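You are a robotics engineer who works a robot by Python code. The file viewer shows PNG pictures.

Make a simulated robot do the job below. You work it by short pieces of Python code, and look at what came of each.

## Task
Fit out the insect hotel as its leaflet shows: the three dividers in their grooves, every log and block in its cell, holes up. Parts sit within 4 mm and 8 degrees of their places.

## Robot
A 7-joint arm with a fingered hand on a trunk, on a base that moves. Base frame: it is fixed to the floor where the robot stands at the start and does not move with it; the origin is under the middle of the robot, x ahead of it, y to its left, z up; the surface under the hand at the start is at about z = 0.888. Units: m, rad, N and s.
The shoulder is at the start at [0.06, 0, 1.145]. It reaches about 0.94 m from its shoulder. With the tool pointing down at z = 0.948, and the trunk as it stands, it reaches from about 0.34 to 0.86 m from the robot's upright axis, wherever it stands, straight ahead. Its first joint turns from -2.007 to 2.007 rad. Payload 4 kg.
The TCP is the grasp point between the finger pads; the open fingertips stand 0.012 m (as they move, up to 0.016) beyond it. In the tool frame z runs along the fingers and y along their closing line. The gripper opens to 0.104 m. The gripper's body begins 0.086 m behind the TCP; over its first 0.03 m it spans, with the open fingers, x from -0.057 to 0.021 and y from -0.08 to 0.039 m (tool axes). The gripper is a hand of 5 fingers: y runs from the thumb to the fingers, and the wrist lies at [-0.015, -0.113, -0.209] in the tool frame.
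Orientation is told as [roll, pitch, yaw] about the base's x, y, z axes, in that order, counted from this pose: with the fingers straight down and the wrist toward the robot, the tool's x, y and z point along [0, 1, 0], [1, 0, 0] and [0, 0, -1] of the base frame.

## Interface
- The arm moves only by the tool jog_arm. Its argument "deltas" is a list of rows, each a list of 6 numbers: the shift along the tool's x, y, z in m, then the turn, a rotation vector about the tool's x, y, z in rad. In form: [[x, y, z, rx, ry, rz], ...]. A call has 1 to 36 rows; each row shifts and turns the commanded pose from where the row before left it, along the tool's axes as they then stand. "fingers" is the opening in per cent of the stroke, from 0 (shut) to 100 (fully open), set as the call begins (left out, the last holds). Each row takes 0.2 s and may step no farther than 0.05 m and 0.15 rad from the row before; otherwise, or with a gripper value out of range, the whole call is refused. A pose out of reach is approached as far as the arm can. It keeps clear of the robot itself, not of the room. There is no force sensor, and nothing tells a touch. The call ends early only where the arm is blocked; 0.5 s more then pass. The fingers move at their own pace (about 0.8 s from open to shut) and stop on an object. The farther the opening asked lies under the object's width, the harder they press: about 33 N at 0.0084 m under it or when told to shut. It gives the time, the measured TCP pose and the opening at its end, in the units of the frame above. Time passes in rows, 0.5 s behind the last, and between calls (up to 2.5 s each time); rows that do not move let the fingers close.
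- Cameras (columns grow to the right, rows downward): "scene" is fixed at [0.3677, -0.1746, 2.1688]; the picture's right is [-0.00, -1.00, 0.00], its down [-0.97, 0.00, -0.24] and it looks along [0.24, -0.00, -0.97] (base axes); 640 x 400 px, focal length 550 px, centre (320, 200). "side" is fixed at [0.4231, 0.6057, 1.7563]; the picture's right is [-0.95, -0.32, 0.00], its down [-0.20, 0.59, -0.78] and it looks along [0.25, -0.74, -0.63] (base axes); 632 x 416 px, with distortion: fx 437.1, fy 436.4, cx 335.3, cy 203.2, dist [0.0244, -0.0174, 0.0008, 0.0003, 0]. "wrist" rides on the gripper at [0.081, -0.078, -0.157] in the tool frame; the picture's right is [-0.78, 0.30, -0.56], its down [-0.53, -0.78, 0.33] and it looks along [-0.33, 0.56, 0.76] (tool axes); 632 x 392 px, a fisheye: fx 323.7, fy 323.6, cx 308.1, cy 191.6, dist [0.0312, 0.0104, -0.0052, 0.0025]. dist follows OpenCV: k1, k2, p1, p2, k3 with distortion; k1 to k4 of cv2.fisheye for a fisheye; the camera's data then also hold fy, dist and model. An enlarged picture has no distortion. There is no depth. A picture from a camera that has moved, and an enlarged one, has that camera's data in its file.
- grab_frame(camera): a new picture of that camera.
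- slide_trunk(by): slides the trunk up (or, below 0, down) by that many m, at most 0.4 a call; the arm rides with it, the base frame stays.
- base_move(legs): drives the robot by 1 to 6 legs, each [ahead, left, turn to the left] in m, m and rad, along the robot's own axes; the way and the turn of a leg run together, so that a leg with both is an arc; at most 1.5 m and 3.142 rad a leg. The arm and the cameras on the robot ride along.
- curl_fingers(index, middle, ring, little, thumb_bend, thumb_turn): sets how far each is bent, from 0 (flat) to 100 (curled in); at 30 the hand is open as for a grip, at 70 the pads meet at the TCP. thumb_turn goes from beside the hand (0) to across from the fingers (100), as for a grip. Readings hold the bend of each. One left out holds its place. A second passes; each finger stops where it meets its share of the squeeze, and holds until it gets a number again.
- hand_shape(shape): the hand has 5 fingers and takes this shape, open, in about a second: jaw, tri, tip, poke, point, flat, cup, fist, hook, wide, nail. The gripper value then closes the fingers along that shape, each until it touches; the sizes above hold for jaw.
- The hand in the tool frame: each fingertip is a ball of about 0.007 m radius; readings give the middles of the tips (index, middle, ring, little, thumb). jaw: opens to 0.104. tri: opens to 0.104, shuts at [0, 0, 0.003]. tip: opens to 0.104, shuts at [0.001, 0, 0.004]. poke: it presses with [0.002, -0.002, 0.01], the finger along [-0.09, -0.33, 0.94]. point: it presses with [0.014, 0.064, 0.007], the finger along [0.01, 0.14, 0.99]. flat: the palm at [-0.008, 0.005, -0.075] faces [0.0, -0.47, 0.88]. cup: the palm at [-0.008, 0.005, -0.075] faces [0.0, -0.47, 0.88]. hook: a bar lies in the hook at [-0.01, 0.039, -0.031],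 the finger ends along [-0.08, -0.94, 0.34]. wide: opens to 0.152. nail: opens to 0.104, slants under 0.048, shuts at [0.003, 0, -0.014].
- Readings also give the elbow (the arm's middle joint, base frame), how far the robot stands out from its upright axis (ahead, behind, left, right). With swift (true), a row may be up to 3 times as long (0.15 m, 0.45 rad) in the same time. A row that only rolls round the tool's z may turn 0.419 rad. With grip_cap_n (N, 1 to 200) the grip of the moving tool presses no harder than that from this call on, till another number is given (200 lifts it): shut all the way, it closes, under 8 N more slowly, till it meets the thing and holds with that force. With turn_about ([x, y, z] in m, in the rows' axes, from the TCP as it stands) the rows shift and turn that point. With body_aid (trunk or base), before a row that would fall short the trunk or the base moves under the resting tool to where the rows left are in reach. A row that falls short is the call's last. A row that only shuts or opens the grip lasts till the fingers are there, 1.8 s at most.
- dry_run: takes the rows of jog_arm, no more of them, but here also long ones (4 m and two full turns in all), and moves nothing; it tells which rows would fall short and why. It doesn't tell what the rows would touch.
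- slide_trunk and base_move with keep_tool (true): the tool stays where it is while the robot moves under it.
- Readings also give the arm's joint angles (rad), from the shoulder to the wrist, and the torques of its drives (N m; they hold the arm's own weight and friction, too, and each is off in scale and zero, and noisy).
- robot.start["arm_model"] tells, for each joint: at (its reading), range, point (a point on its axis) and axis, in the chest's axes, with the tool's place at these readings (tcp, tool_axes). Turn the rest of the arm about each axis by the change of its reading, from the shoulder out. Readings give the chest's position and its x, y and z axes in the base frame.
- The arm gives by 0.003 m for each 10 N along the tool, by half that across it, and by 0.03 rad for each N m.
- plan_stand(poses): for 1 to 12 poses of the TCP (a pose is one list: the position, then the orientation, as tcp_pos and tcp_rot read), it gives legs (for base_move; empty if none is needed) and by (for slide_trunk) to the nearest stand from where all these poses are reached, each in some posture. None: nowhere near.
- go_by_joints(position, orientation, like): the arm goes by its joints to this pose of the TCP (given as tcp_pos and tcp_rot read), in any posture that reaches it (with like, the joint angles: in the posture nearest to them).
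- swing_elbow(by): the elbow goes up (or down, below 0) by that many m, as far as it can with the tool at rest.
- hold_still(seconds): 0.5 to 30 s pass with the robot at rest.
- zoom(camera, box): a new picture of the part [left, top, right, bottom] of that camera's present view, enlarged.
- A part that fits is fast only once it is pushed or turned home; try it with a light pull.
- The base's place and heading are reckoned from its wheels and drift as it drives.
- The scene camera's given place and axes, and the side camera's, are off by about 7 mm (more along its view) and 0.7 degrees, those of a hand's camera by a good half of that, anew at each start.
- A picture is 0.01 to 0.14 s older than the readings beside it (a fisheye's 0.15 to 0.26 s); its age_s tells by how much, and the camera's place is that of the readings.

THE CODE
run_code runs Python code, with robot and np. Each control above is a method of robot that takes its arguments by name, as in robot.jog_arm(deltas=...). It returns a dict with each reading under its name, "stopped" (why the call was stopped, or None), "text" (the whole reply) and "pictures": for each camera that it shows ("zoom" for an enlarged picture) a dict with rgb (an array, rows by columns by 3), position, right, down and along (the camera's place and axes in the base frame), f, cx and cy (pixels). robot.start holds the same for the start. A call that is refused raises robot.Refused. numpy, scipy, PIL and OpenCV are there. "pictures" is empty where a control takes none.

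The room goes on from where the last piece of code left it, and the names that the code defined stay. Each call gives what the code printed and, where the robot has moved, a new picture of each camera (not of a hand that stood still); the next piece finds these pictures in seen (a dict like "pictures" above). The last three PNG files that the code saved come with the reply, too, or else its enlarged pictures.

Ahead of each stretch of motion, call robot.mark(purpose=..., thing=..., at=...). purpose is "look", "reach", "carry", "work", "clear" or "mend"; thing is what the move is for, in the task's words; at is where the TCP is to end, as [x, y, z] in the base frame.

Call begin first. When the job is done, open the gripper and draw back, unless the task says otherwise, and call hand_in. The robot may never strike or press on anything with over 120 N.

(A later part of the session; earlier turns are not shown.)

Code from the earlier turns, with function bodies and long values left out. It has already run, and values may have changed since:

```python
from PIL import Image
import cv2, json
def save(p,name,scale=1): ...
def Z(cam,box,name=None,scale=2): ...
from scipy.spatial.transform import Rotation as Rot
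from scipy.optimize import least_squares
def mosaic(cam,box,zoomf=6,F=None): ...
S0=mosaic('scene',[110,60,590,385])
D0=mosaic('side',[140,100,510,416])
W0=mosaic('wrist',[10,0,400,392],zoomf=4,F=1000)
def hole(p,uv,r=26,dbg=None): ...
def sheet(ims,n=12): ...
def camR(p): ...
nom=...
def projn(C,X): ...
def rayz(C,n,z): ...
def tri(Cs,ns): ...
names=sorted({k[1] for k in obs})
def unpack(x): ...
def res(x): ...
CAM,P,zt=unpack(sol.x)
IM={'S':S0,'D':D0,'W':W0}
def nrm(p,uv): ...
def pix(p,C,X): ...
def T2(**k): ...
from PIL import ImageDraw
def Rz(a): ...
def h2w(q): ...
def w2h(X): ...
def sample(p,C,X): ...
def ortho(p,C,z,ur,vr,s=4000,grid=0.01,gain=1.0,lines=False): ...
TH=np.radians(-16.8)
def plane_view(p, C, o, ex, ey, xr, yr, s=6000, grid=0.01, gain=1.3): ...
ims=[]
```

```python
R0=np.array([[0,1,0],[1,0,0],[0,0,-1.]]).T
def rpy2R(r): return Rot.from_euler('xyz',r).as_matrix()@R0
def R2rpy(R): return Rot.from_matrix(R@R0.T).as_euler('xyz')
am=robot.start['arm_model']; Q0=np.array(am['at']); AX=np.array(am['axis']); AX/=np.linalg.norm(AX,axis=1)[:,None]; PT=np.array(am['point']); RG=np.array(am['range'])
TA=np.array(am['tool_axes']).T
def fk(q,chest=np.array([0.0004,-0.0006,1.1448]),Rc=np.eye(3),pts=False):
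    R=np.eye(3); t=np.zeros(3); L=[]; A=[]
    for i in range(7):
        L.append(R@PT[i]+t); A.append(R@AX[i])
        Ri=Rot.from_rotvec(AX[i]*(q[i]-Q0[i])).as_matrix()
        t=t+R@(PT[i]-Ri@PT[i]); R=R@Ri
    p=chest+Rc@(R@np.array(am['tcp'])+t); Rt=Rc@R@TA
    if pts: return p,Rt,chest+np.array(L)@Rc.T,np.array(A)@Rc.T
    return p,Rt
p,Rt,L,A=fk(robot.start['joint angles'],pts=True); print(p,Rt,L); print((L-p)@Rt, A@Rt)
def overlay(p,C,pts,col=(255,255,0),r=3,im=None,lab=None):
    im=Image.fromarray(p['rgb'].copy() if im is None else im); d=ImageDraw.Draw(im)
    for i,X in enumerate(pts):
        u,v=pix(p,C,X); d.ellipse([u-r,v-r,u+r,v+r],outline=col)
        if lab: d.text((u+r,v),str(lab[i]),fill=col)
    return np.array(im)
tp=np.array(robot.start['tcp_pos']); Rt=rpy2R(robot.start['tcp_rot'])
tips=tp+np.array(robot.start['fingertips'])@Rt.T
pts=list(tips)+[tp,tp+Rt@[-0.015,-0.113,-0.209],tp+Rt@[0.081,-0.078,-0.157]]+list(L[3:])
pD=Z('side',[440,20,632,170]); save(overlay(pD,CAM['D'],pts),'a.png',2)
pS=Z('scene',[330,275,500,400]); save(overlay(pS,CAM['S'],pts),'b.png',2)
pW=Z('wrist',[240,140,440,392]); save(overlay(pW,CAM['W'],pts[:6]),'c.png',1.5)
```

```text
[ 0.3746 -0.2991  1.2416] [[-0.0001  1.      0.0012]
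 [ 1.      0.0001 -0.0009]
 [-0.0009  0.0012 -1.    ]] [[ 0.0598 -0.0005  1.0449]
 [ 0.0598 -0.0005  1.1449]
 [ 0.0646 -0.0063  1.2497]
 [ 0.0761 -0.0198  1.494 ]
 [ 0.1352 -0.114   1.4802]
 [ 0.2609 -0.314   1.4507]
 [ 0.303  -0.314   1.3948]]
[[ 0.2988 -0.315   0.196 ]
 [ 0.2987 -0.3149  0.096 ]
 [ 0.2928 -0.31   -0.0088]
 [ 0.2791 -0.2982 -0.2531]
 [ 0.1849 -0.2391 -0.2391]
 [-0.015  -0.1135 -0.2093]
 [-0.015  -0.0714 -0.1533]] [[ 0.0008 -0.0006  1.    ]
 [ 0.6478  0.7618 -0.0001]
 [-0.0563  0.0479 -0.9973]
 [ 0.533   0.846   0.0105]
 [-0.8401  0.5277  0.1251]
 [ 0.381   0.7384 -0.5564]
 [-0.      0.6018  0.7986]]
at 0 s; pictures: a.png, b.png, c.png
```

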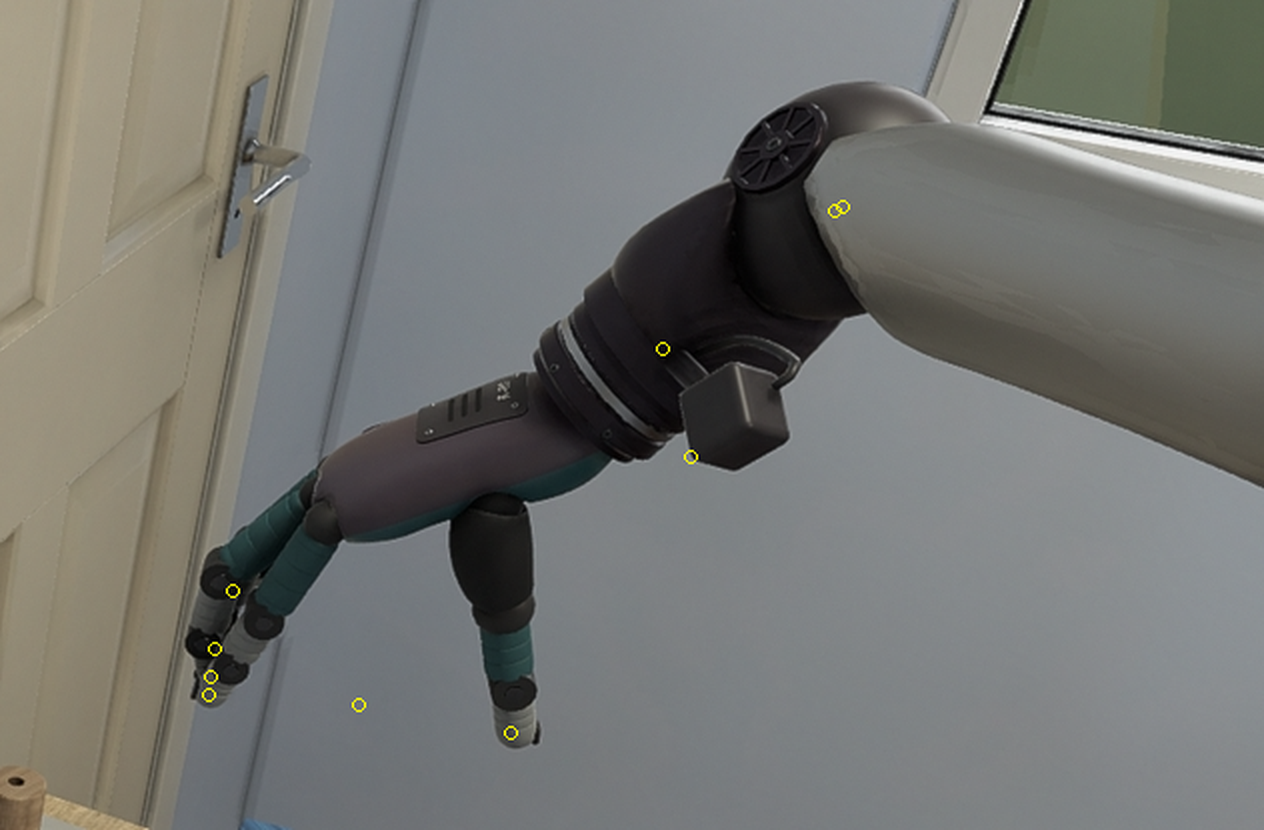

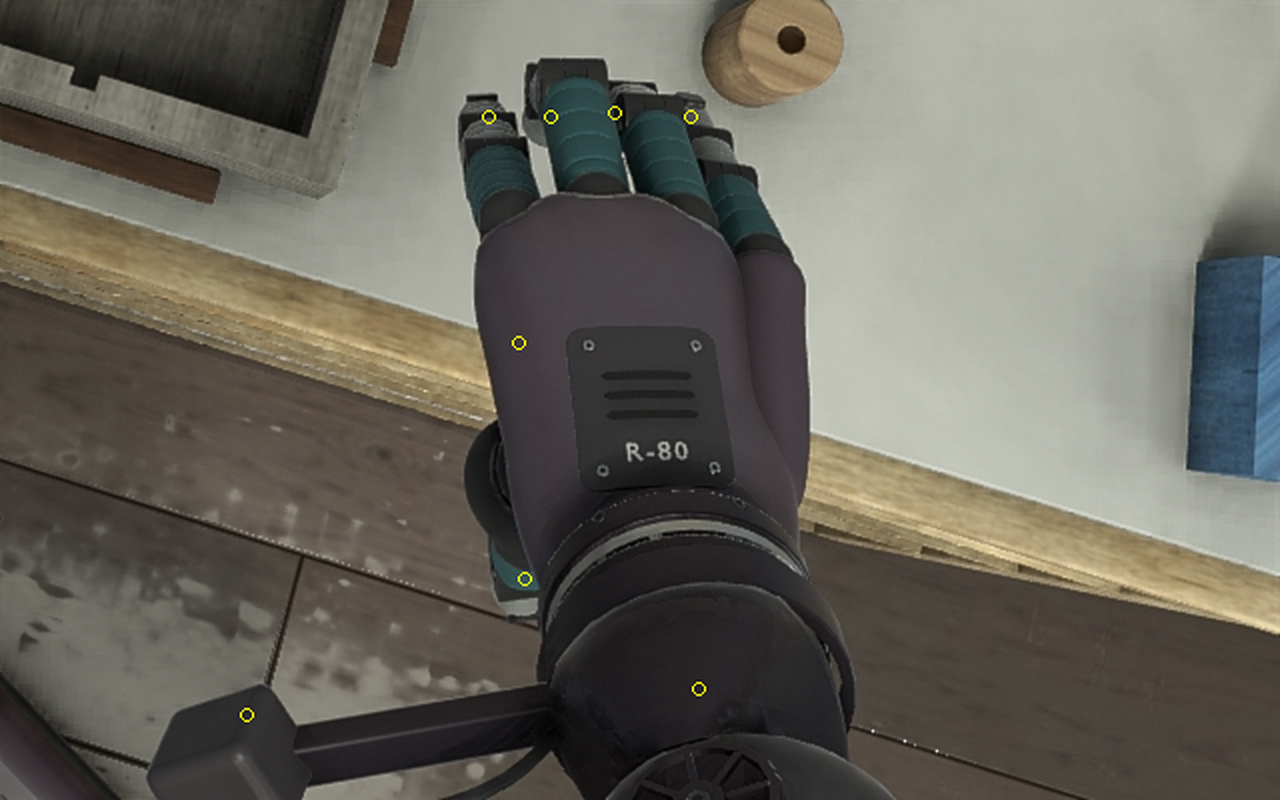

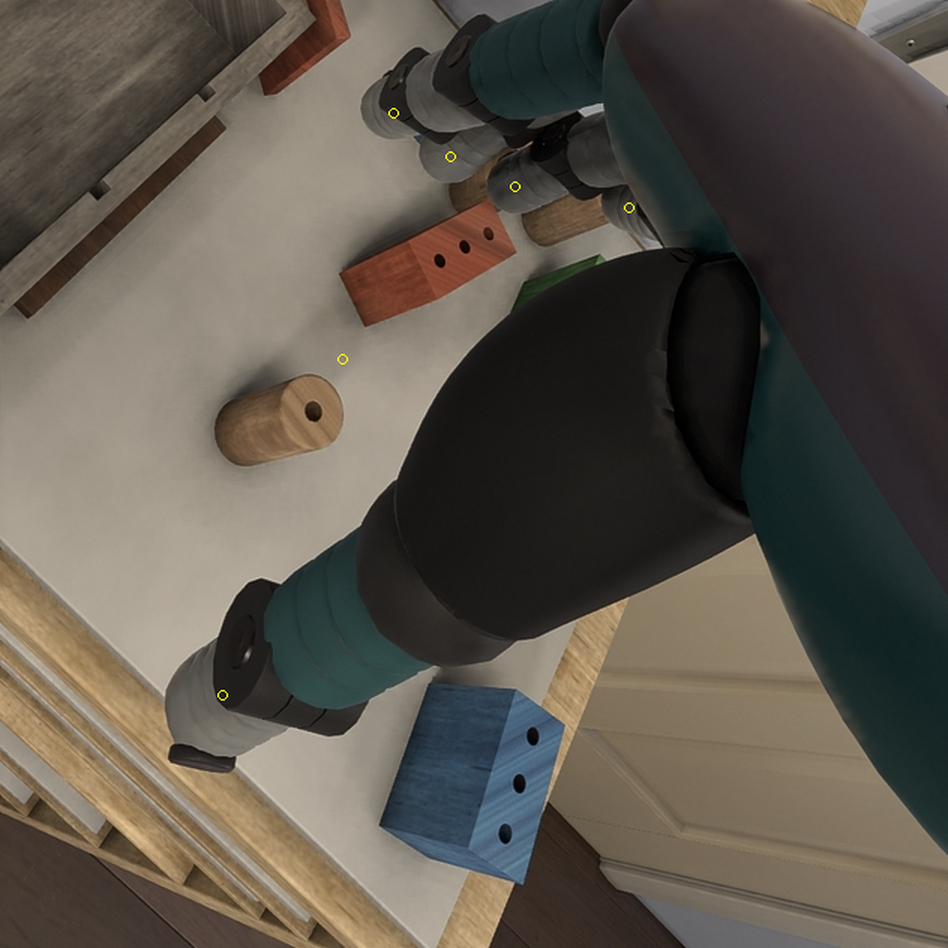

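```python
def T3(d,s): 
    X,e=tri([CAM['D'],CAM['S']],[nrm(pD,np.array(d)/2),nrm(pS,np.array(s)/2)]); return (X-tp)@Rt,e
for nm,d,s in[('screw FL',(429,432),(588,345)),('screw BL',(515,405),(602,470)),('screw FR',(434,405),(696,346)),('screw BR',(519,378),(714,468)),('disc',(772,143),(697,798)),('ring screw',(554,367),(599,517)),('cam corner',(741,392),(215,745))]:
    print(nm,*T3(d,s))
# outline in tool y-z plane
ims=[]
for x0 in(0.006,-0.015):
    ims.append(plane_view(pD,CAM['D'],tp+Rt@[x0,0,0],-Rt[:,1],-Rt[:,2],(-0.08,0.2),(-0.02,0.3),s=2200,grid=0.02,gain=1.8))
save(np.hstack(ims),'a.png')
save(Z('side',[200,130,310,210]),'b.png',2)
save(Z('scene',[180,330,400,400]),'c.png',2)
for nm,k in {'shelf FL top':dict(S=(409,199),D=(431,288)),'shelf FL bot':dict(S=(414,205),D=(431,303)),'shelf FR top':dict(S=(1137,405),D=(767,29)),'tab FR':dict(S=(1287,962),D=(1089,266)),'tab BL':dict(S=(231,18),D=(18,700)),'tab BR':dict(S=(1408,349),D=(701,135))}.items():
    X,e=T2(**k); print(nm,w2h(X),e)
for uv in[(211,187),(431,288),(767,29)]: print(w2h(rayz(CAM['D'],nrm(D0,np.array(uv)*2),1.2095)))
for n in names:
    if n[2]=='1' or n[0]=='L':
        a=0 if n[0]=='L' else np.degrees(np.arctan2(*(w2h(P[n[:2]+'2']-P[n[:2]+'0']))[[1,0]]))
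        print(n[:2],w2h(P[n]),round(a,2))
```

```text
screw FL [ 0.0003 -0.0013 -0.1181] [0.0003 0.0003]
screw BL [ 0.0005 -0.0282 -0.1327] [0.0004 0.0004]
screw FR [-0.0241 -0.0018 -0.1182] [0. 0.]
screw BR [-0.0242 -0.0285 -0.1328] [0.0005 0.0004]
disc [ 0.0006 -0.0854 -0.2339] [0.0007 0.0006]
ring screw [ 0.0042 -0.0375 -0.1501] [0.0005 0.0005]
cam corner [ 0.0894 -0.0833 -0.1841] [0.0024 0.0022]
shelf FL top [0.7259 0.1838 1.2081] [0.0017 0.0016]
shelf FL bot [0.7279 0.1831 1.1937] [0.0017 0.0017]
shelf FR top [ 0.7261 -0.2815  1.2102] [0.0003 0.0003]
tab FR [ 0.4477 -0.5548  0.8951] [0.0003 0.0003]
tab BL [0.9431 0.4608 0.8859] [0.0014 0.0015]
tab BR [ 0.944  -0.5573  0.8882] [0.0006 0.0006]
[0.9432 0.1854 1.2095]
[0.7266 0.1852 1.2095]
[ 0.7271 -0.2829  1.2095]
BA [ 0.5275 -0.4676  0.9732] 9.44
BB [ 0.8547 -0.2496  0.9732] -0.44
GA [0.5137 0.2656 0.9731] -40.45
GB [0.7472 0.1237 0.9731] -45.7
GC [ 0.7732 -0.3834  0.9731] 6.86
LA [0.6261 0.3836 0.9731] 0
LB [0.6804 0.1556 0.9731] 0
LC [0.8443 0.1144 0.9731] 0
LD [ 0.5838 -0.275   0.9731] 0
LE [ 0.6901 -0.4385  0.9731] 0
LF [ 0.7816 -0.4676  0.9731] 0
LG [ 0.8559 -0.3539  0.9731] 0
LH [ 0.8207 -0.2996  0.9731] 0
RA [0.7014 0.318  0.9731] -54.33
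RB [0.7057 0.2161 0.9731] -17.64
RC [0.551  0.1451 0.9731] -8.12
RD [ 0.7264 -0.2906  0.9731] -19.99
at 0 s; pictures: a.png, b.png, c.png
```

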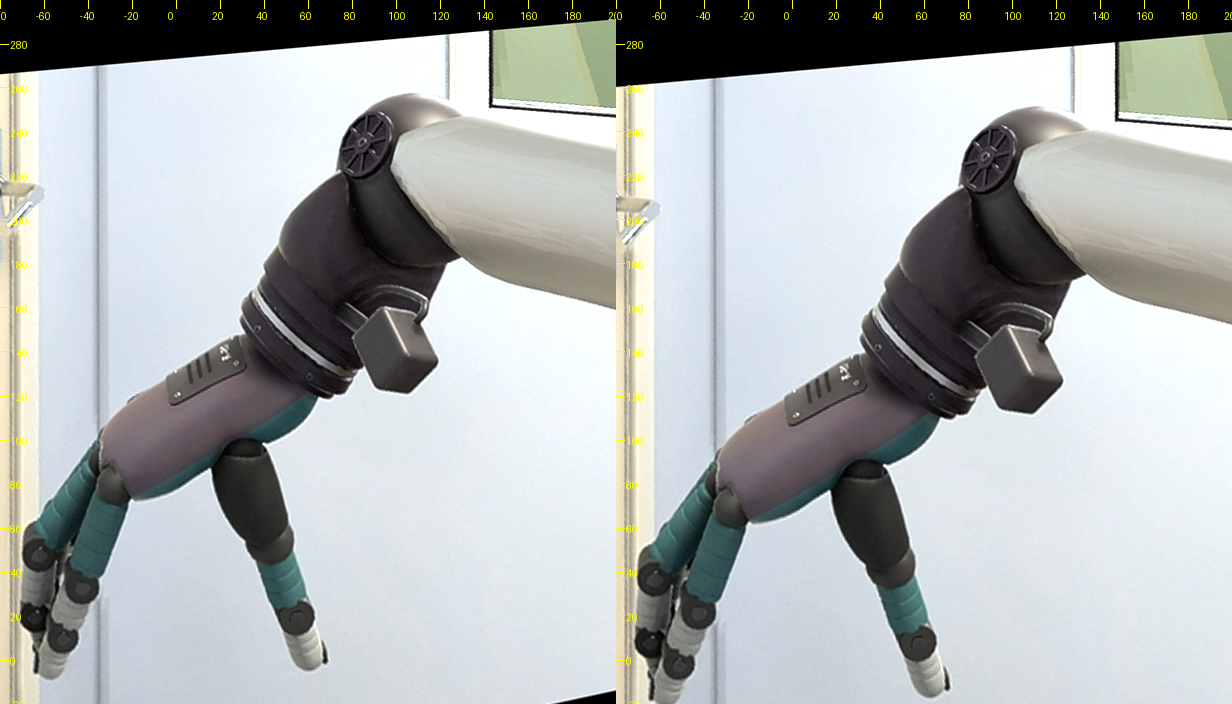

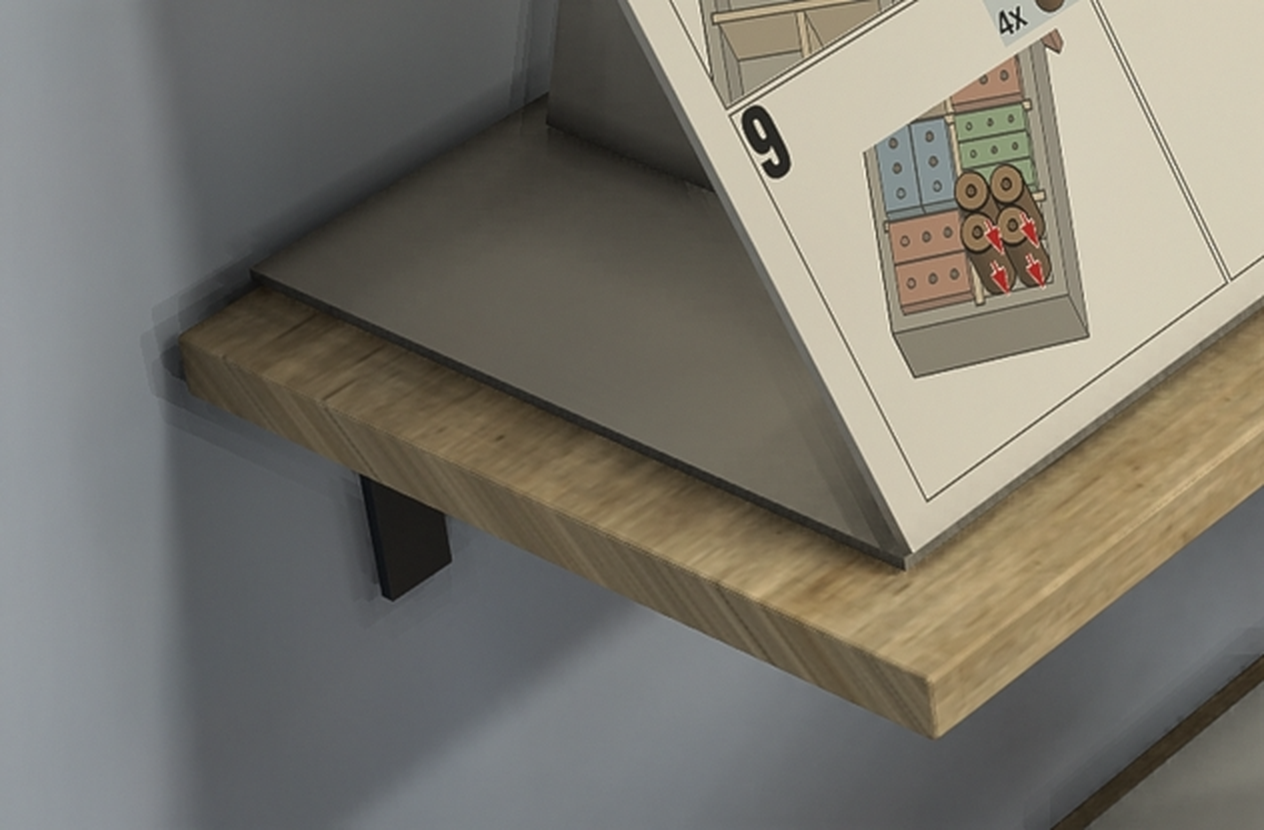

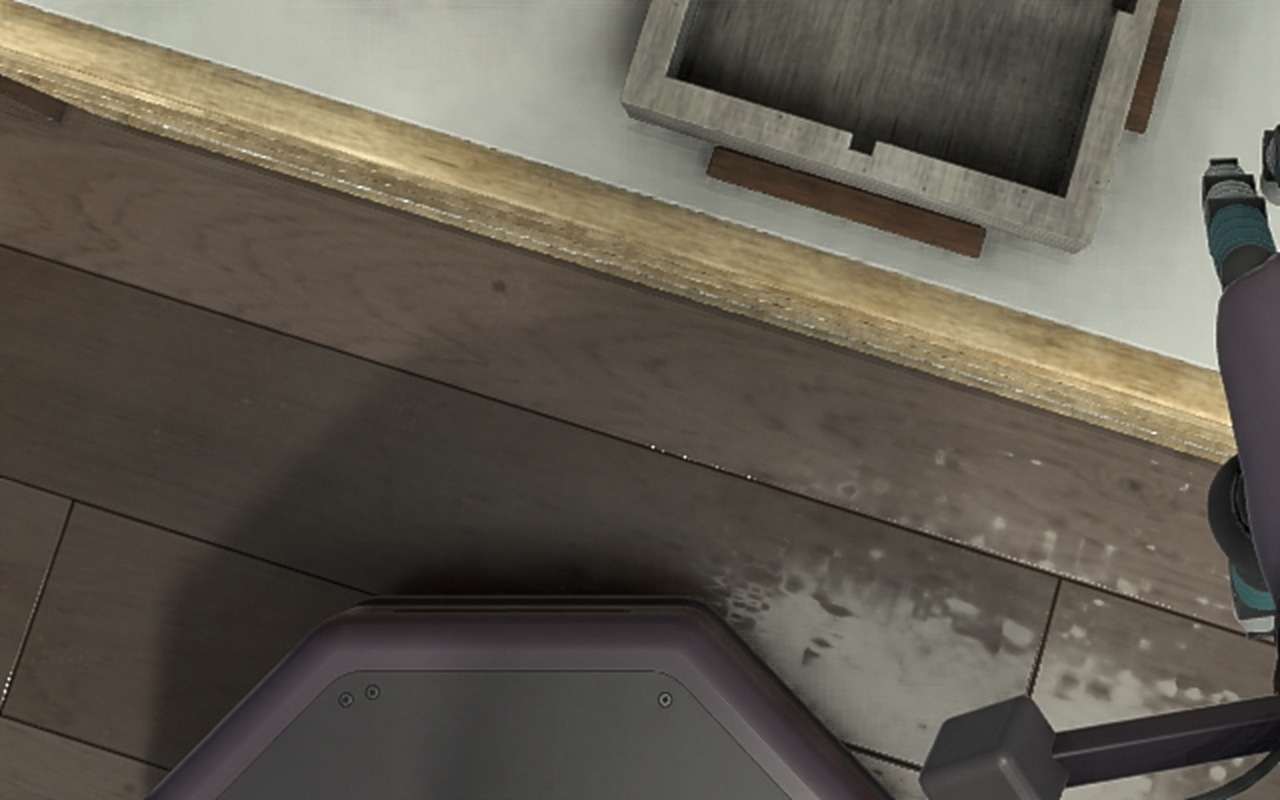

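```python
def Rh(psi,al=0,be=0):
    # tool orientation in the hotel-aligned frame (u,v,z), degrees
    return Rz(np.radians(psi))@R0@Rot.from_rotvec([0,-np.radians(al),0]).as_matrix()@Rot.from_rotvec([-np.radians(be),0,0]).as_matrix()
WR=np.array([-0.015,-0.1135,-0.209]); WA=np.array([0,0.602,0.799])
def seg(a,b,r0,r1,n): 
    t=np.linspace(0,1,n)[:,None]; return np.c_[np.asarray(a)*(1-t)+np.asarray(b)*t,r0*(1-t)+r1*t]
def hand_spheres(gap,nf=4):
    h=gap/2+0.007; S=[];N=[]
    def add(n,s): S.append(s); N.extend([n]*len(s))
    add('wrist',seg(WR,WR+0.088*WA,0.044,0.039,5))
    for x in(-0.041,-0.025,-0.010,0.005): add('palm',seg([x,-0.045,-0.120],[x,0.020,-0.087],0.018,0.017,6))
    add('cam',np.array([[0.088,-0.088,-0.171,0.026]])); add('cam',seg([0.02,-0.078,-0.16],[0.08,-0.085,-0.17],0.012,0.012,4))
    k=(h-0.007)/0.052
    for i,(x,xk,zt,yk,zk,p0,p1,zp) in enumerate([(0.006,0.009,0.004,0.026,-0.08,0.028,0.044,-0.034),(-0.011,-0.012,0.004,0.033,-0.085,0.042,0.064,-0.042),(-0.027,-0.03,0.0,0.028,-0.085,0.04,0.06,-0.042),(-0.042,-0.047,-0.012,0.018,-0.09,0.025,0.045,-0.055)]):
        hh=h if i<nf else 0.059; kk=(hh-0.007)/0.052
        pip=[x*0.5+xk*0.5,p0+(p1-p0)*kk,zp]
        add('f%d'%i,seg([xk,yk,zk],pip,0.010,0.009,5)); add('f%d'%i,seg(pip,[x,hh,zt],0.009,0.007,8))
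    mid=[0.006,-0.03-0.016*k,-0.05]
    add('th',seg([0.004,-0.03,-0.095],mid,0.015,0.013,5)); add('th',seg(mid,[0,-h,0.003],0.011,0.007,8))
    return np.vstack(S),N
# world (hotel-aligned) objects
PART={}
for n in names:
    if n[0]=='L': PART[n[:2]]=dict(c=w2h(P[n]),a=0.)
    elif n[2]=='1': PART[n[:2]]=dict(c=w2h(P[n]),a=float(np.degrees(np.arctan2(*(w2h(P[n[:2]+'2']-P[n[:2]+'0']))[[1,0]]))))
PART['DL']=dict(c=np.array([0.8832,0.2513,0.961]),a=90.); PART['D1']=dict(c=np.array([0.8232,0.2512,0.961]),a=90.); PART['D2']=dict(c=np.array([0.7633,0.2512,0.961]),a=90.)
def dims(n): return {'R':(0.072,0.0357,0.07),'B':(0.072,0.0357,0.07),'G':(0.072,0.0232,0.07),'L':(0.0355,0.0355,0.07),'D':(0.2473 if n=='DL' else 0.1652,0.008,0.058)}[n[0]]
def sdbox(X,c,h,a=0):
    q=np.abs((X-c)@Rz(np.radians(a)))-h
    return np.linalg.norm(np.maximum(q,0),axis=-1)+np.minimum(q.max(-1),0)
def sdpart(X,n,p):
    d=np.array(dims(n)); c=p['c']-[0,0,d[2]/2]
    if n[0]=='L':
        q=np.stack([np.linalg.norm((X-c)[...,:2],axis=-1)-d[0]/2,np.abs(X[...,2]-c[2])-d[2]/2],-1)
        return np.linalg.norm(np.maximum(q,0),axis=-1)+np.minimum(q.max(-1),0)
    return sdbox(X,c,d/2,p['a'])
def bx(lo,hi): lo=np.array(lo);hi=np.array(hi); return ((lo+hi)/2,(hi-lo)/2,0)
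HC=np.array([0.6237,-0.0487]); ZR=0.973
def fixed():
    u,v=HC
    return {'shelf':bx([0.726,-0.283,1.19],[0.95,0.186,1.212]),'leaflet':bx([0.75,-0.26,1.21],[0.95,0.165,1.6]),'wall':bx([0.943,-2,0],[1.2,2,3]),'table':bx([0.447,-0.556,0],[0.95,0.462,0.903]),
     'hF':bx([u-0.133,v-0.092,0.9],[u-0.119,v+0.092,ZR]),'hB':bx([u+0.119,v-0.092,0.9],[u+0.133,v+0.092,ZR]),'hL':bx([u-0.133,v+0.078,0.9],[u+0.133,v+0.092,ZR]),'hR':bx([u-0.133,v-0.092,0.9],[u+0.133,v-0.078,ZR]),
     'roof':bx([u+0.133,v-0.11,0.9],[u+0.2,v+0.11,0.985])}
def clear(p,R,gap,skip=(),nf=4,extra=None,parts=None,top=3):
    S,N=hand_spheres(gap,nf); X=p+S[:,:3]@R.T; r=S[:,3]
    if extra is not None: X=np.vstack([X,extra[:,:3]]); r=np.r_[r,extra[:,3]]; N=N+['ex']*len(extra)
    out=[]
    for k,b in fixed().items():
        if k in skip: continue
        d=sdbox(X,*b)-r; i=d.argmin(); out.append((round(float(d[i]),4),k,N[i]))
    for k,b in (parts or PART).items():
        if k in skip: continue
        d=sdpart(X,k,b)-r; i=d.argmin(); out.append((round(float(d[i]),4),k,N[i]))
    return sorted(out)[:top]
cands={'DL':[(0,0),(0,10)],'D1':[(0,0),(0,10)],'D2':[(0,0),(0,10)],'LH':[(60,0),(60,15),(75,20)],'LB':[(0,0),(30,0),(30,15),(-20,0)],'LD':[(0,0)],'LE':[(0,0),(-20,0)],'RB':[(72,0),(72,15),(72,20)],'RD':[(70,0),(70,15)],'BB':[(90,0),(90,15),(90,30)],'GB':[(44,0),(44,15),(44,20)],'GC':[(97,0),(97,15)],'LC':[(45,45),(60,40),(75,35),(90,35)],'LG':[(45,15),(30,0),(45,0)]}
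for n,l in cands.items():
    for psi,al in l:
        p=PART[n]['c']-[0,0,0.003]+([0,0.012,-0.005] if n[0]=='D' else 0); R=Rh(psi,al); w=p+R@WR
        print(n,psi,al,'wrist',w,'d',round(np.linalg.norm(w-[0.19,-0.05,1.145]),3),clear(p,R,dims(n)[1]+0.016,skip=[n]),[c for c in clear(p+[0,0,0.08],R,dims(n)[1],skip=[n],top=1)])
```

```text
DL 0 0 wrist [0.7697 0.2483 1.162 ] d 0.652 [(0.0037, 'wall', 'f1'), (0.0241, 'D1', 'th'), (0.0243, 'shelf', 'wrist')] [(0.0071, 'wall', 'f1')]
DL 0 10 wrist [0.7697 0.2848 1.1614] d 0.67 [(0.0037, 'wall', 'f1'), (0.0239, 'D1', 'th'), (0.038, 'table', 'f0')] [(0.0071, 'wall', 'f1')]
D1 0 0 wrist [0.7097 0.2482 1.162 ] d 0.599 [(0.0172, 'DL', 'f1'), (0.0241, 'D2', 'th'), (0.0261, 'shelf', 'wrist')] [(0.0207, 'shelf', 'wrist')]
D1 0 10 wrist [0.7097 0.2847 1.1614] d 0.618 [(0.0182, 'DL', 'f1'), (0.0238, 'D2', 'th'), (0.038, 'table', 'f0')] [(0.0478, 'shelf', 'palm')]
D2 0 0 wrist [0.6498 0.2482 1.162 ] d 0.548 [(0.0171, 'D1', 'f1'), (0.0175, 'RA', 'th'), (0.0299, 'RB', 'f3')] [(0.0299, 'shelf', 'wrist')]
D2 0 10 wrist [0.6498 0.2847 1.1614] d 0.569 [(0.0135, 'RA', 'th'), (0.0181, 'D1', 'f1'), (0.0299, 'RB', 'f3')] [(0.0483, 'shelf', 'palm')]
LH 60 0 wrist [ 0.7769 -0.4054  1.1791] d 0.687 [(-0.0068, 'BB', 'f0'), (0.0321, 'GC', 'th'), (0.033, 'LG', 'th')] [(0.0268, 'shelf', 'palm')]
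LH 60 15 wrist [ 0.7296 -0.3781  1.1759] d 0.632 [(-0.0069, 'BB', 'f0'), (0.0322, 'LG', 'th'), (0.0323, 'GC', 'th')] [(0.0194, 'shelf', 'wrist')]
LH 75 20 wrist [ 0.7359 -0.3944  1.1716] d 0.646 [(-0.0086, 'BB', 'f0'), (0.0235, 'LG', 'th'), (0.0287, 'GC', 'th')] [(0.0221, 'shelf', 'palm')]
LB 0 0 wrist [0.5669 0.1406 1.1791] d 0.424 [(-0.0067, 'GB', 'f1'), (0.0238, 'RB', 'f0'), (0.0399, 'D2', 'f0')] [(0.0418, 'shelf', 'palm')]
LB 30 0 wrist [0.5896 0.0859 1.1791] d 0.423 [(-0.0078, 'GB', 'f2'), (0.0111, 'RB', 'f0'), (0.0351, 'D2', 'f2')] [(0.0325, 'shelf', 'palm')]
LB 30 15 wrist [0.5623 0.1332 1.1759] d 0.416 [(-0.003, 'GB', 'f2'), (0.0095, 'RB', 'f0'), (0.0381, 'D2', 'f2')] [(0.0324, 'shelf', 'palm')]
LB -20 0 wrist [0.5686 0.1804 1.1791] d 0.445 [(-0.0011, 'GB', 'f0'), (0.035, 'RB', 'f0'), (0.0429, 'D2', 'f0')] [(0.0415, 'shelf', 'palm')]
LD 0 0 wrist [ 0.4703 -0.29    1.1791] d 0.371 [(0.0535, 'RD', 'f1'), (0.0561, 'table', 'f0'), (0.1175, 'LE', 'f3')] [(0.1002, 'RD', 'f1')]
LE 0 0 wrist [ 0.5766 -0.4535  1.1791] d 0.56 [(0.0288, 'GC', 'f0'), (0.029, 'LF', 'f2'), (0.0561, 'table', 'f0')] [(0.0768, 'GC', 'f0')]
LE -20 0 wrist [ 0.5783 -0.4138  1.1791] d 0.533 [(0.0328, 'LF', 'f1'), (0.0398, 'GC', 'f0'), (0.0561, 'table', 'f0')] [(0.0727, 'shelf', 'cam')]
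RB 72 0 wrist [0.6849 0.1035 1.1791] d 0.519 [(-0.0015, 'shelf', 'wrist'), (0.0068, 'LB', 'th'), (0.0129, 'D2', 'f2')] [(-0.0142, 'shelf', 'wrist')]
RB 72 15 wrist [0.633  0.1204 1.1758] d 0.476 [(0.0067, 'LB', 'th'), (0.0176, 'D2', 'f2'), (0.0198, 'RA', 'f0')] [(0.0107, 'shelf', 'palm')]
RB 72 20 wrist [0.616  0.1259 1.1716] d 0.462 [(0.0066, 'LB', 'th'), (0.0194, 'RA', 'f0'), (0.0196, 'D2', 'f2')] [(0.0183, 'shelf', 'palm')]
RD 70 0 wrist [ 0.7017 -0.4024  1.1791] d 0.622 [(0.027, 'LH', 'f3'), (0.036, 'BB', 'f3'), (0.051, 'GC', 'th')] [(0.0245, 'shelf', 'palm')]
RD 70 15 wrist [ 0.6503 -0.3837  1.1758] d 0.569 [(0.035, 'LH', 'f3'), (0.0429, 'BB', 'f3'), (0.051, 'GC', 'th')] [(0.0198, 'shelf', 'palm')]
BB 90 0 wrist [ 0.8697 -0.3631  1.1792] d 0.749 [(0.0118, 'LH', 'th'), (0.0291, 'shelf', 'wrist'), (0.0293, 'wall', 'palm')] [(-0.0119, 'shelf', 'wrist')]
BB 90 15 wrist [ 0.8151 -0.3631  1.176 ] d 0.7 [(0.0094, 'LH', 'th'), (0.0304, 'shelf', 'wrist'), (0.0438, 'wall', 'f3')] [(-0.0118, 'shelf', 'wrist')]
BB 90 30 wrist [ 0.7632 -0.3631  1.1587] d 0.653 [(0.0065, 'LH', 'th'), (0.0387, 'shelf', 'wrist'), (0.0418, 'roof', 'f1')] [(-0.0093, 'shelf', 'wrist')]
GB 44 0 wrist [0.6759 0.0341 1.1791] d 0.494 [(0.0068, 'shelf', 'wrist'), (0.0157, 'D2', 'f0'), (0.0254, 'LC', 'f3')] [(-0.027, 'shelf', 'wrist')]
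GB 44 15 wrist [0.638  0.0734 1.1758] d 0.466 [(0.0156, 'D2', 'f0'), (0.0323, 'LC', 'f3'), (0.0375, 'RB', 'f0')] [(-0.0036, 'shelf', 'palm')]
GB 44 20 wrist [0.6256 0.0862 1.1716] d 0.457 [(0.0154, 'D2', 'f0'), (0.0353, 'LC', 'f3'), (0.0354, 'RB', 'f0')] [(0.0005, 'shelf', 'palm')]
GC 97 0 wrist [ 0.8019 -0.4942  1.1791] d 0.757 [(0.021, 'LG', 'f3'), (0.0289, 'LH', 'f2'), (0.0294, 'RD', 'f0')] [(0.0752, 'shelf', 'palm')]
GC 97 15 wrist [ 0.7477 -0.5009  1.1758] d 0.718 [(0.0286, 'RD', 'f0'), (0.0296, 'LG', 'f3'), (0.0304, 'LF', 'th')] [(0.0736, 'shelf', 'palm')]
LC 45 45 wrist [0.667  0.1312 1.1285] d 0.511 [(0.006, 'DL', 'f0'), (0.0164, 'GB', 'th'), (0.0215, 'roof', 'th')] [(-0.0209, 'shelf', 'wrist')]
LC 60 40 wrist [0.6811 0.0776 1.1398] d 0.507 [(0.0089, 'DL', 'f1'), (0.0175, 'roof', 'th'), (0.0215, 'GB', 'th')] [(-0.0297, 'shelf', 'wrist')]
LC 75 35 wrist [0.711  0.0326 1.1499] d 0.527 [(-0.0012, 'shelf', 'wrist'), (0.0127, 'DL', 'f1'), (0.0141, 'roof', 'th')] [(-0.0524, 'shelf', 'wrist')]
LC 90 35 wrist [0.7367 0.0009 1.1499] d 0.549 [(-0.0039, 'shelf', 'wrist'), (0.0091, 'roof', 'th'), (0.017, 'D1', 'f0')] [(-0.0524, 'shelf', 'wrist')]
LG 45 15 wrist [ 0.7476 -0.4062  1.1759] d 0.662 [(0.0133, 'GC', 'th'), (0.0305, 'wall', 'f3'), (0.0322, 'LH', 'f0')] [(0.022, 'shelf', 'cam')]
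LG 30 0 wrist [ 0.7651 -0.4237  1.1791] d 0.687 [(0.011, 'GC', 'th'), (0.0206, 'wall', 'f2'), (0.0364, 'shelf', 'cam')] [(0.0138, 'shelf', 'cam')]
LG 45 0 wrist [ 0.7862 -0.4448  1.1791] d 0.716 [(0.0152, 'GC', 'th'), (0.022, 'wall', 'f3'), (0.0352, 'LH', 'f0')] [(0.0241, 'wall', 'f3')]
at 0 s; pictures: none, as the robot has not moved
```

```python
LOG=[]
def brief(r):
    print({k:r[k] for k in('stopped','time_s','tcp_pos','tcp_rot','finger_gap','joint angles','elbow','robot x, y, heading','chest position')})
pD0,pS0,pW0=pD,pS,pW
tgt=h2w([0.135,-0.09,0])[:2]-np.array([-0.0023,0.0014]); th=TH-0.001
V=np.array([[np.sin(th),-(1-np.cos(th))],[1-np.cos(th),np.sin(th)]])/th
leg=np.linalg.solve(V,tgt); print(leg)
robot.mark(purpose='reach',thing='long divider',at=[float(x) for x in h2w([0.883,0.262,0.953])])
r=robot.base_move(legs=[[float(leg[0]),float(leg[1]),float(th)]]); LOG.append(r); print(r['text'])
```

```text
[ 0.1234 -0.1101]
time_s: 1.9
tcp_pos: [0.3764, -0.5217, 1.2391]
tcp_rot: [0.001, 0.003, -0.297]
finger_gap: 0.1036
shape: jaw
bend: [30.0, 30.0, 30.0, 30.0, 30.0, 97.0]
fingertips: [[0.0058, 0.0581, 0.0035], [-0.011, 0.0583, 0.0041], [-0.0271, 0.059, 0.0003], [-0.0438, 0.0567, -0.0188], [0.0, -0.0587, 0.0014]]
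joint angles: [0.866, 0.075, -0.143, 1.625, 0.606, 1.14, -1.18]
joint torques: [-0.19, -9.85, 0.21, -8.44, 0.74, -0.28, -0.06]
elbow: [0.1717, -0.1683, 1.4926]
trunk travel left (down, up): [-0.725, 0.265]
robot x, y, heading: [0.1028, -0.1267, -0.296]
stands out: [0.452, 0.276, 0.276, 0.366]
chest position: [0.1047, -0.1269, 1.1452]
chest axes: [[0.9564, -0.2922, -0.0007], [0.2922, 0.9564, 0.0003], [0.0006, -0.0005, 1.0]]
at 2 s; pictures: scene, wrist, side
```

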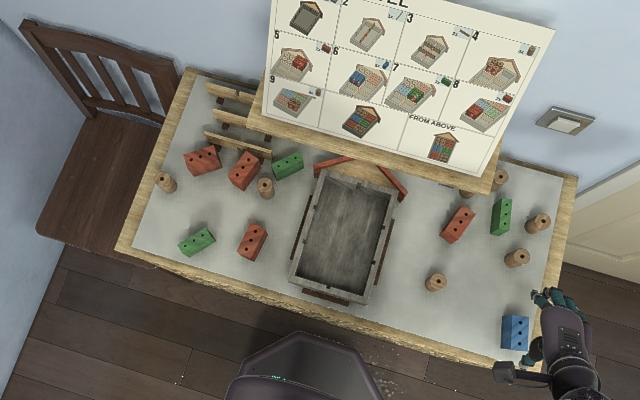

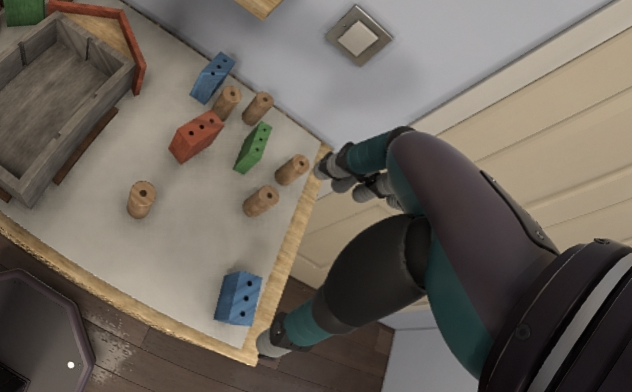

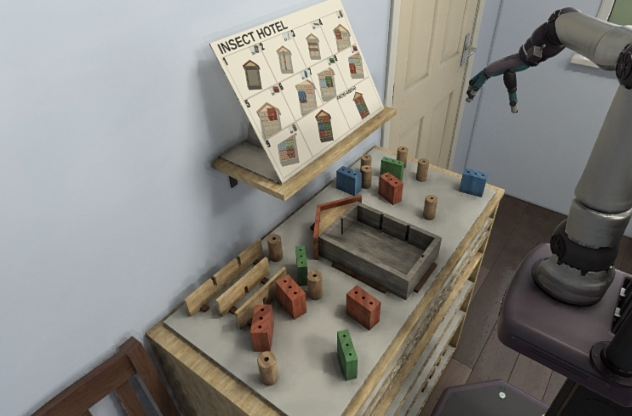

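```python
def toolpose(r): return np.array(r['tcp_pos']),rpy2R(r['tcp_rot'])
tp0,Rt0=toolpose(robot.start)
MN=(Rt0.T@(nom['W'][0]-tp0),Rt0.T@nom['W'][1]); print(MN)
w=seen['wrist']; tp,Rt=toolpose(r); print(Rt.T@(w['position']-tp),Rt.T@camR(w))
def fish(n):
    n=np.atleast_2d(n); rr=np.linalg.norm(n,axis=1); t=np.arctan(rr); k=[0.0312,0.0104,-0.0052,0.0025]
    td=t*(1+k[0]*t**2+k[1]*t**4+k[2]*t**6+k[3]*t**8)
    return n*(td/np.maximum(rr,1e-9))[:,None]*[323.7,323.6]+[308.1,191.6]
W1=mosaic('wrist',[110,30,330,340],zoomf=5,F=1400)
C1=(np.array(w['position']),camR(w))
save(overlay(W1,C1,[P[n] for n in names],lab=names),'a.png',0.7); print(W1['rgb'].shape)
pS1=Z('scene',[500,290,606,356],'b.png'); pD1=Z('side',[460,30,565,120],'c.png')
```

```text
(array([ 0.0807, -0.0783, -0.1578]), array([[-0.7772, -0.5343, -0.3324],
       [ 0.297 , -0.7772,  0.5547],
       [-0.5547,  0.3324,  0.7627]]))
[ 0.0809 -0.078  -0.1577] [[-0.7763 -0.5355 -0.3327]
 [ 0.2961 -0.7755  0.5576]
 [-0.5566  0.3343  0.7606]]
(1683, 1171, 3)
at 2 s; pictures: a.png, b.png, c.png
```

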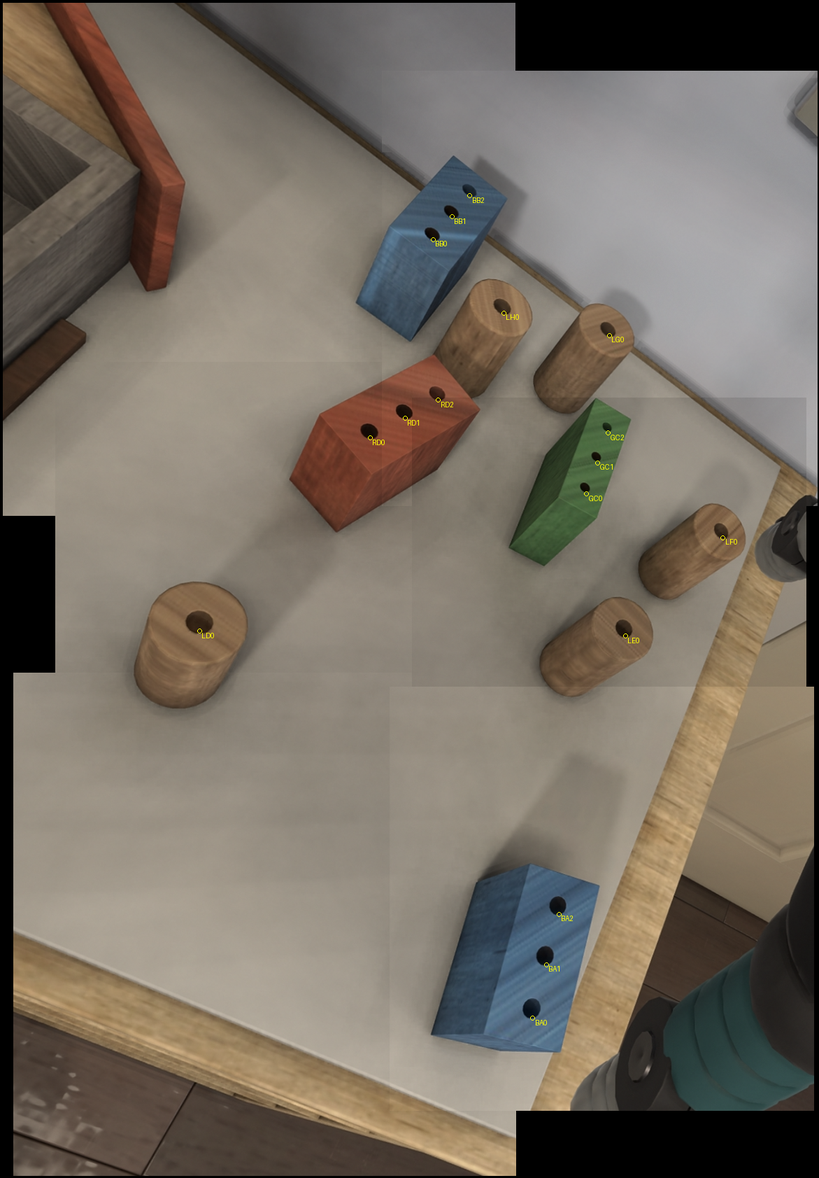

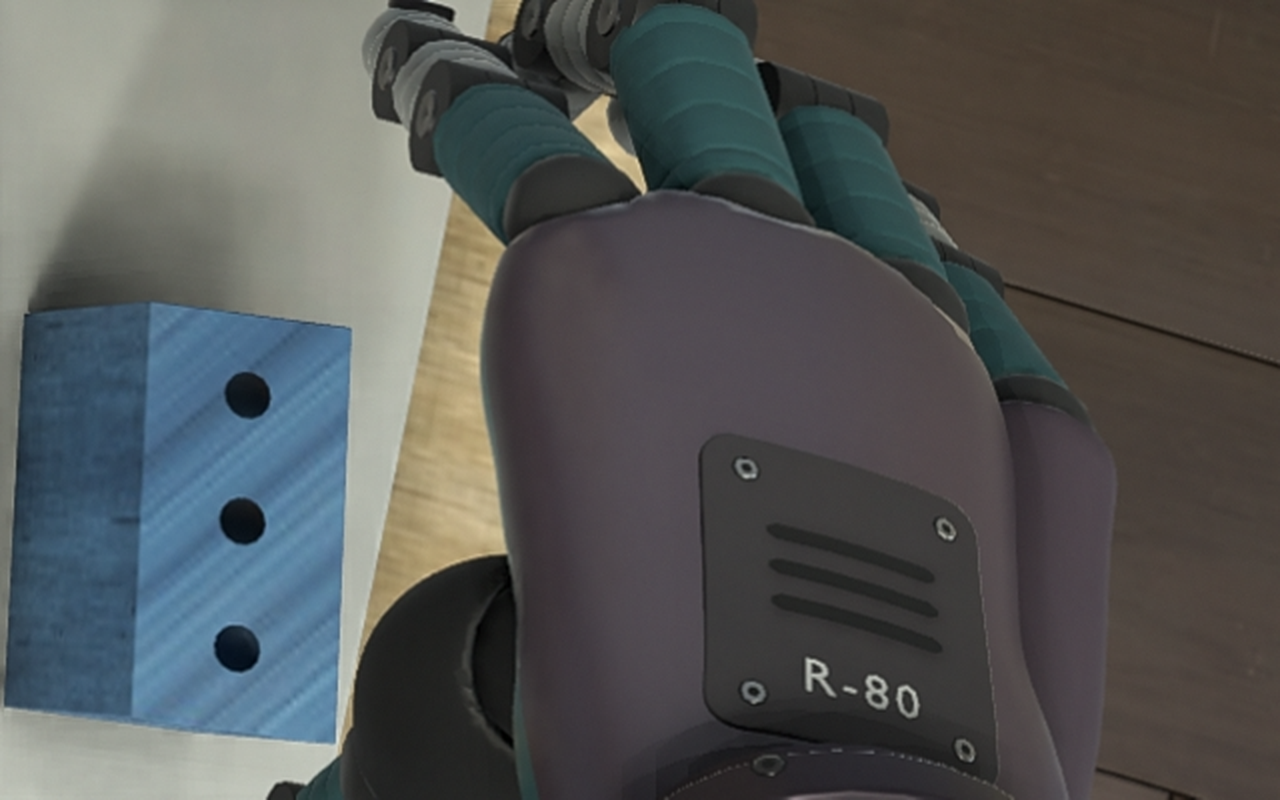

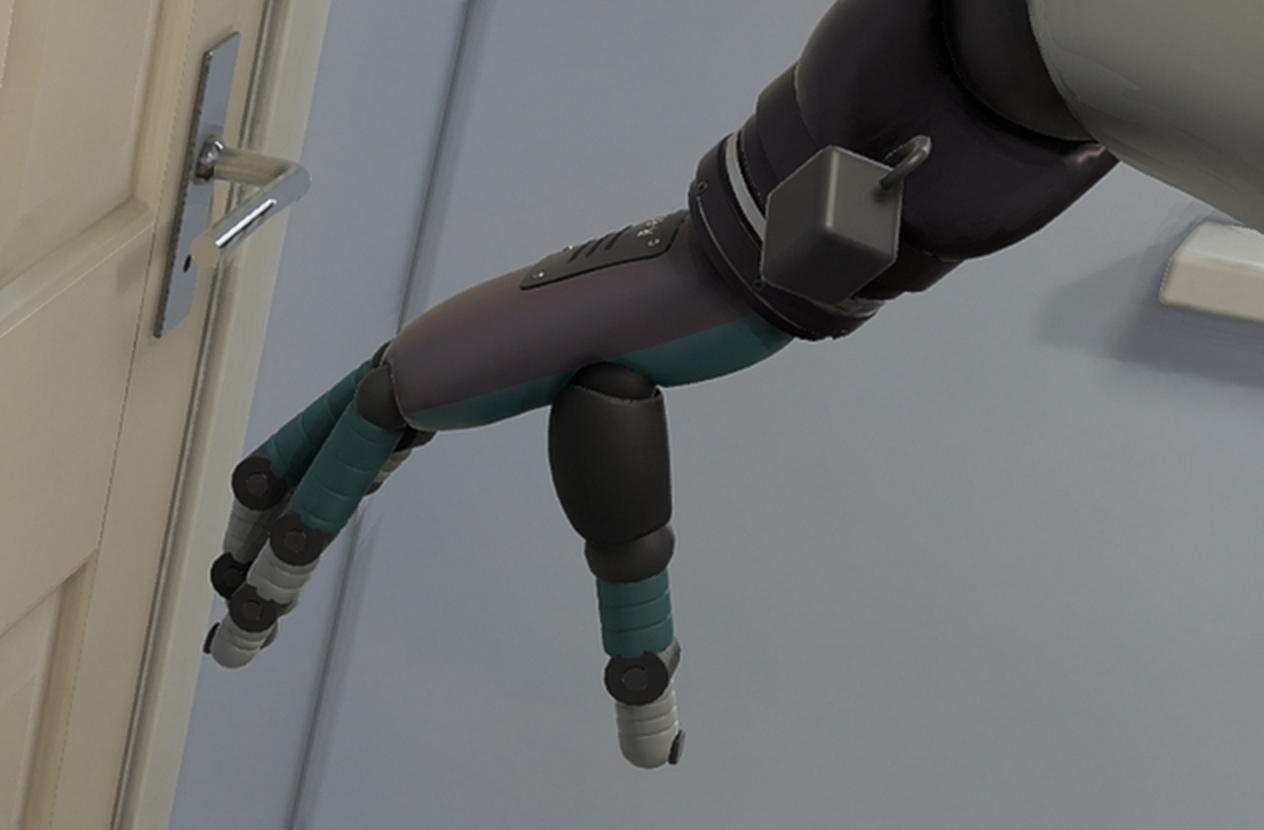

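```python
def pnp(C0,Xs,ns,F=1000):
    def f(x):
        C=(C0[0]+x[:3],Rot.from_rotvec(x[3:]).as_matrix()@C0[1]); return ((projn(C,Xs)-ns)*F).ravel()
    s=least_squares(f,np.zeros(6),loss='soft_l1',f_scale=0.5,x_scale=0.001); x=s.x
    return (C0[0]+x[:3],Rot.from_rotvec(x[3:]).as_matrix()@C0[1]),x,s.fun.reshape(-1,2)
dbg=[];ob={}
for n in names:
    if P[n][1]<-0.4:
        uv=pix(W1,C1,P[n])+[-1.5,-9]
        ob[n]=nrm(W1,hole(W1,uv,r=32 if n[:2] in('LD','BA') else 24,dbg=dbg))
save(sheet(dbg,9),'a.png')
Cw,x,rs=pnp(C1,np.array([P[n] for n in ob]),np.array(list(ob.values())),1400); print(x); print(dict(zip(ob,rs.round(1).tolist())))
STN=[dict(r=r,given=C1,true=Cw,ob=ob)]
```

```text
[-0.0034 -0.0011  0.0008  0.0006  0.0007 -0.0007]
{'BA0': [0.1, -0.2], 'BA1': [-0.1, -0.3], 'BA2': [-0.2, -0.3], 'BB0': [-0.5, -0.3], 'BB1': [-0.9, -0.4], 'BB2': [-0.9, -0.3], 'GC0': [0.3, 0.3], 'GC1': [0.2, 0.2], 'GC2': [0.2, 0.1], 'LD0': [-0.2, -0.1], 'LE0': [0.3, 0.2], 'LF0': [0.4, 0.5], 'LG0': [0.2, 0.5], 'LH0': [0.4, 0.5], 'RD0': [0.0, 0.2], 'RD1': [-0.1, -0.0], 'RD2': [0.1, -0.1]}
at 2 s; pictures: a.png
```

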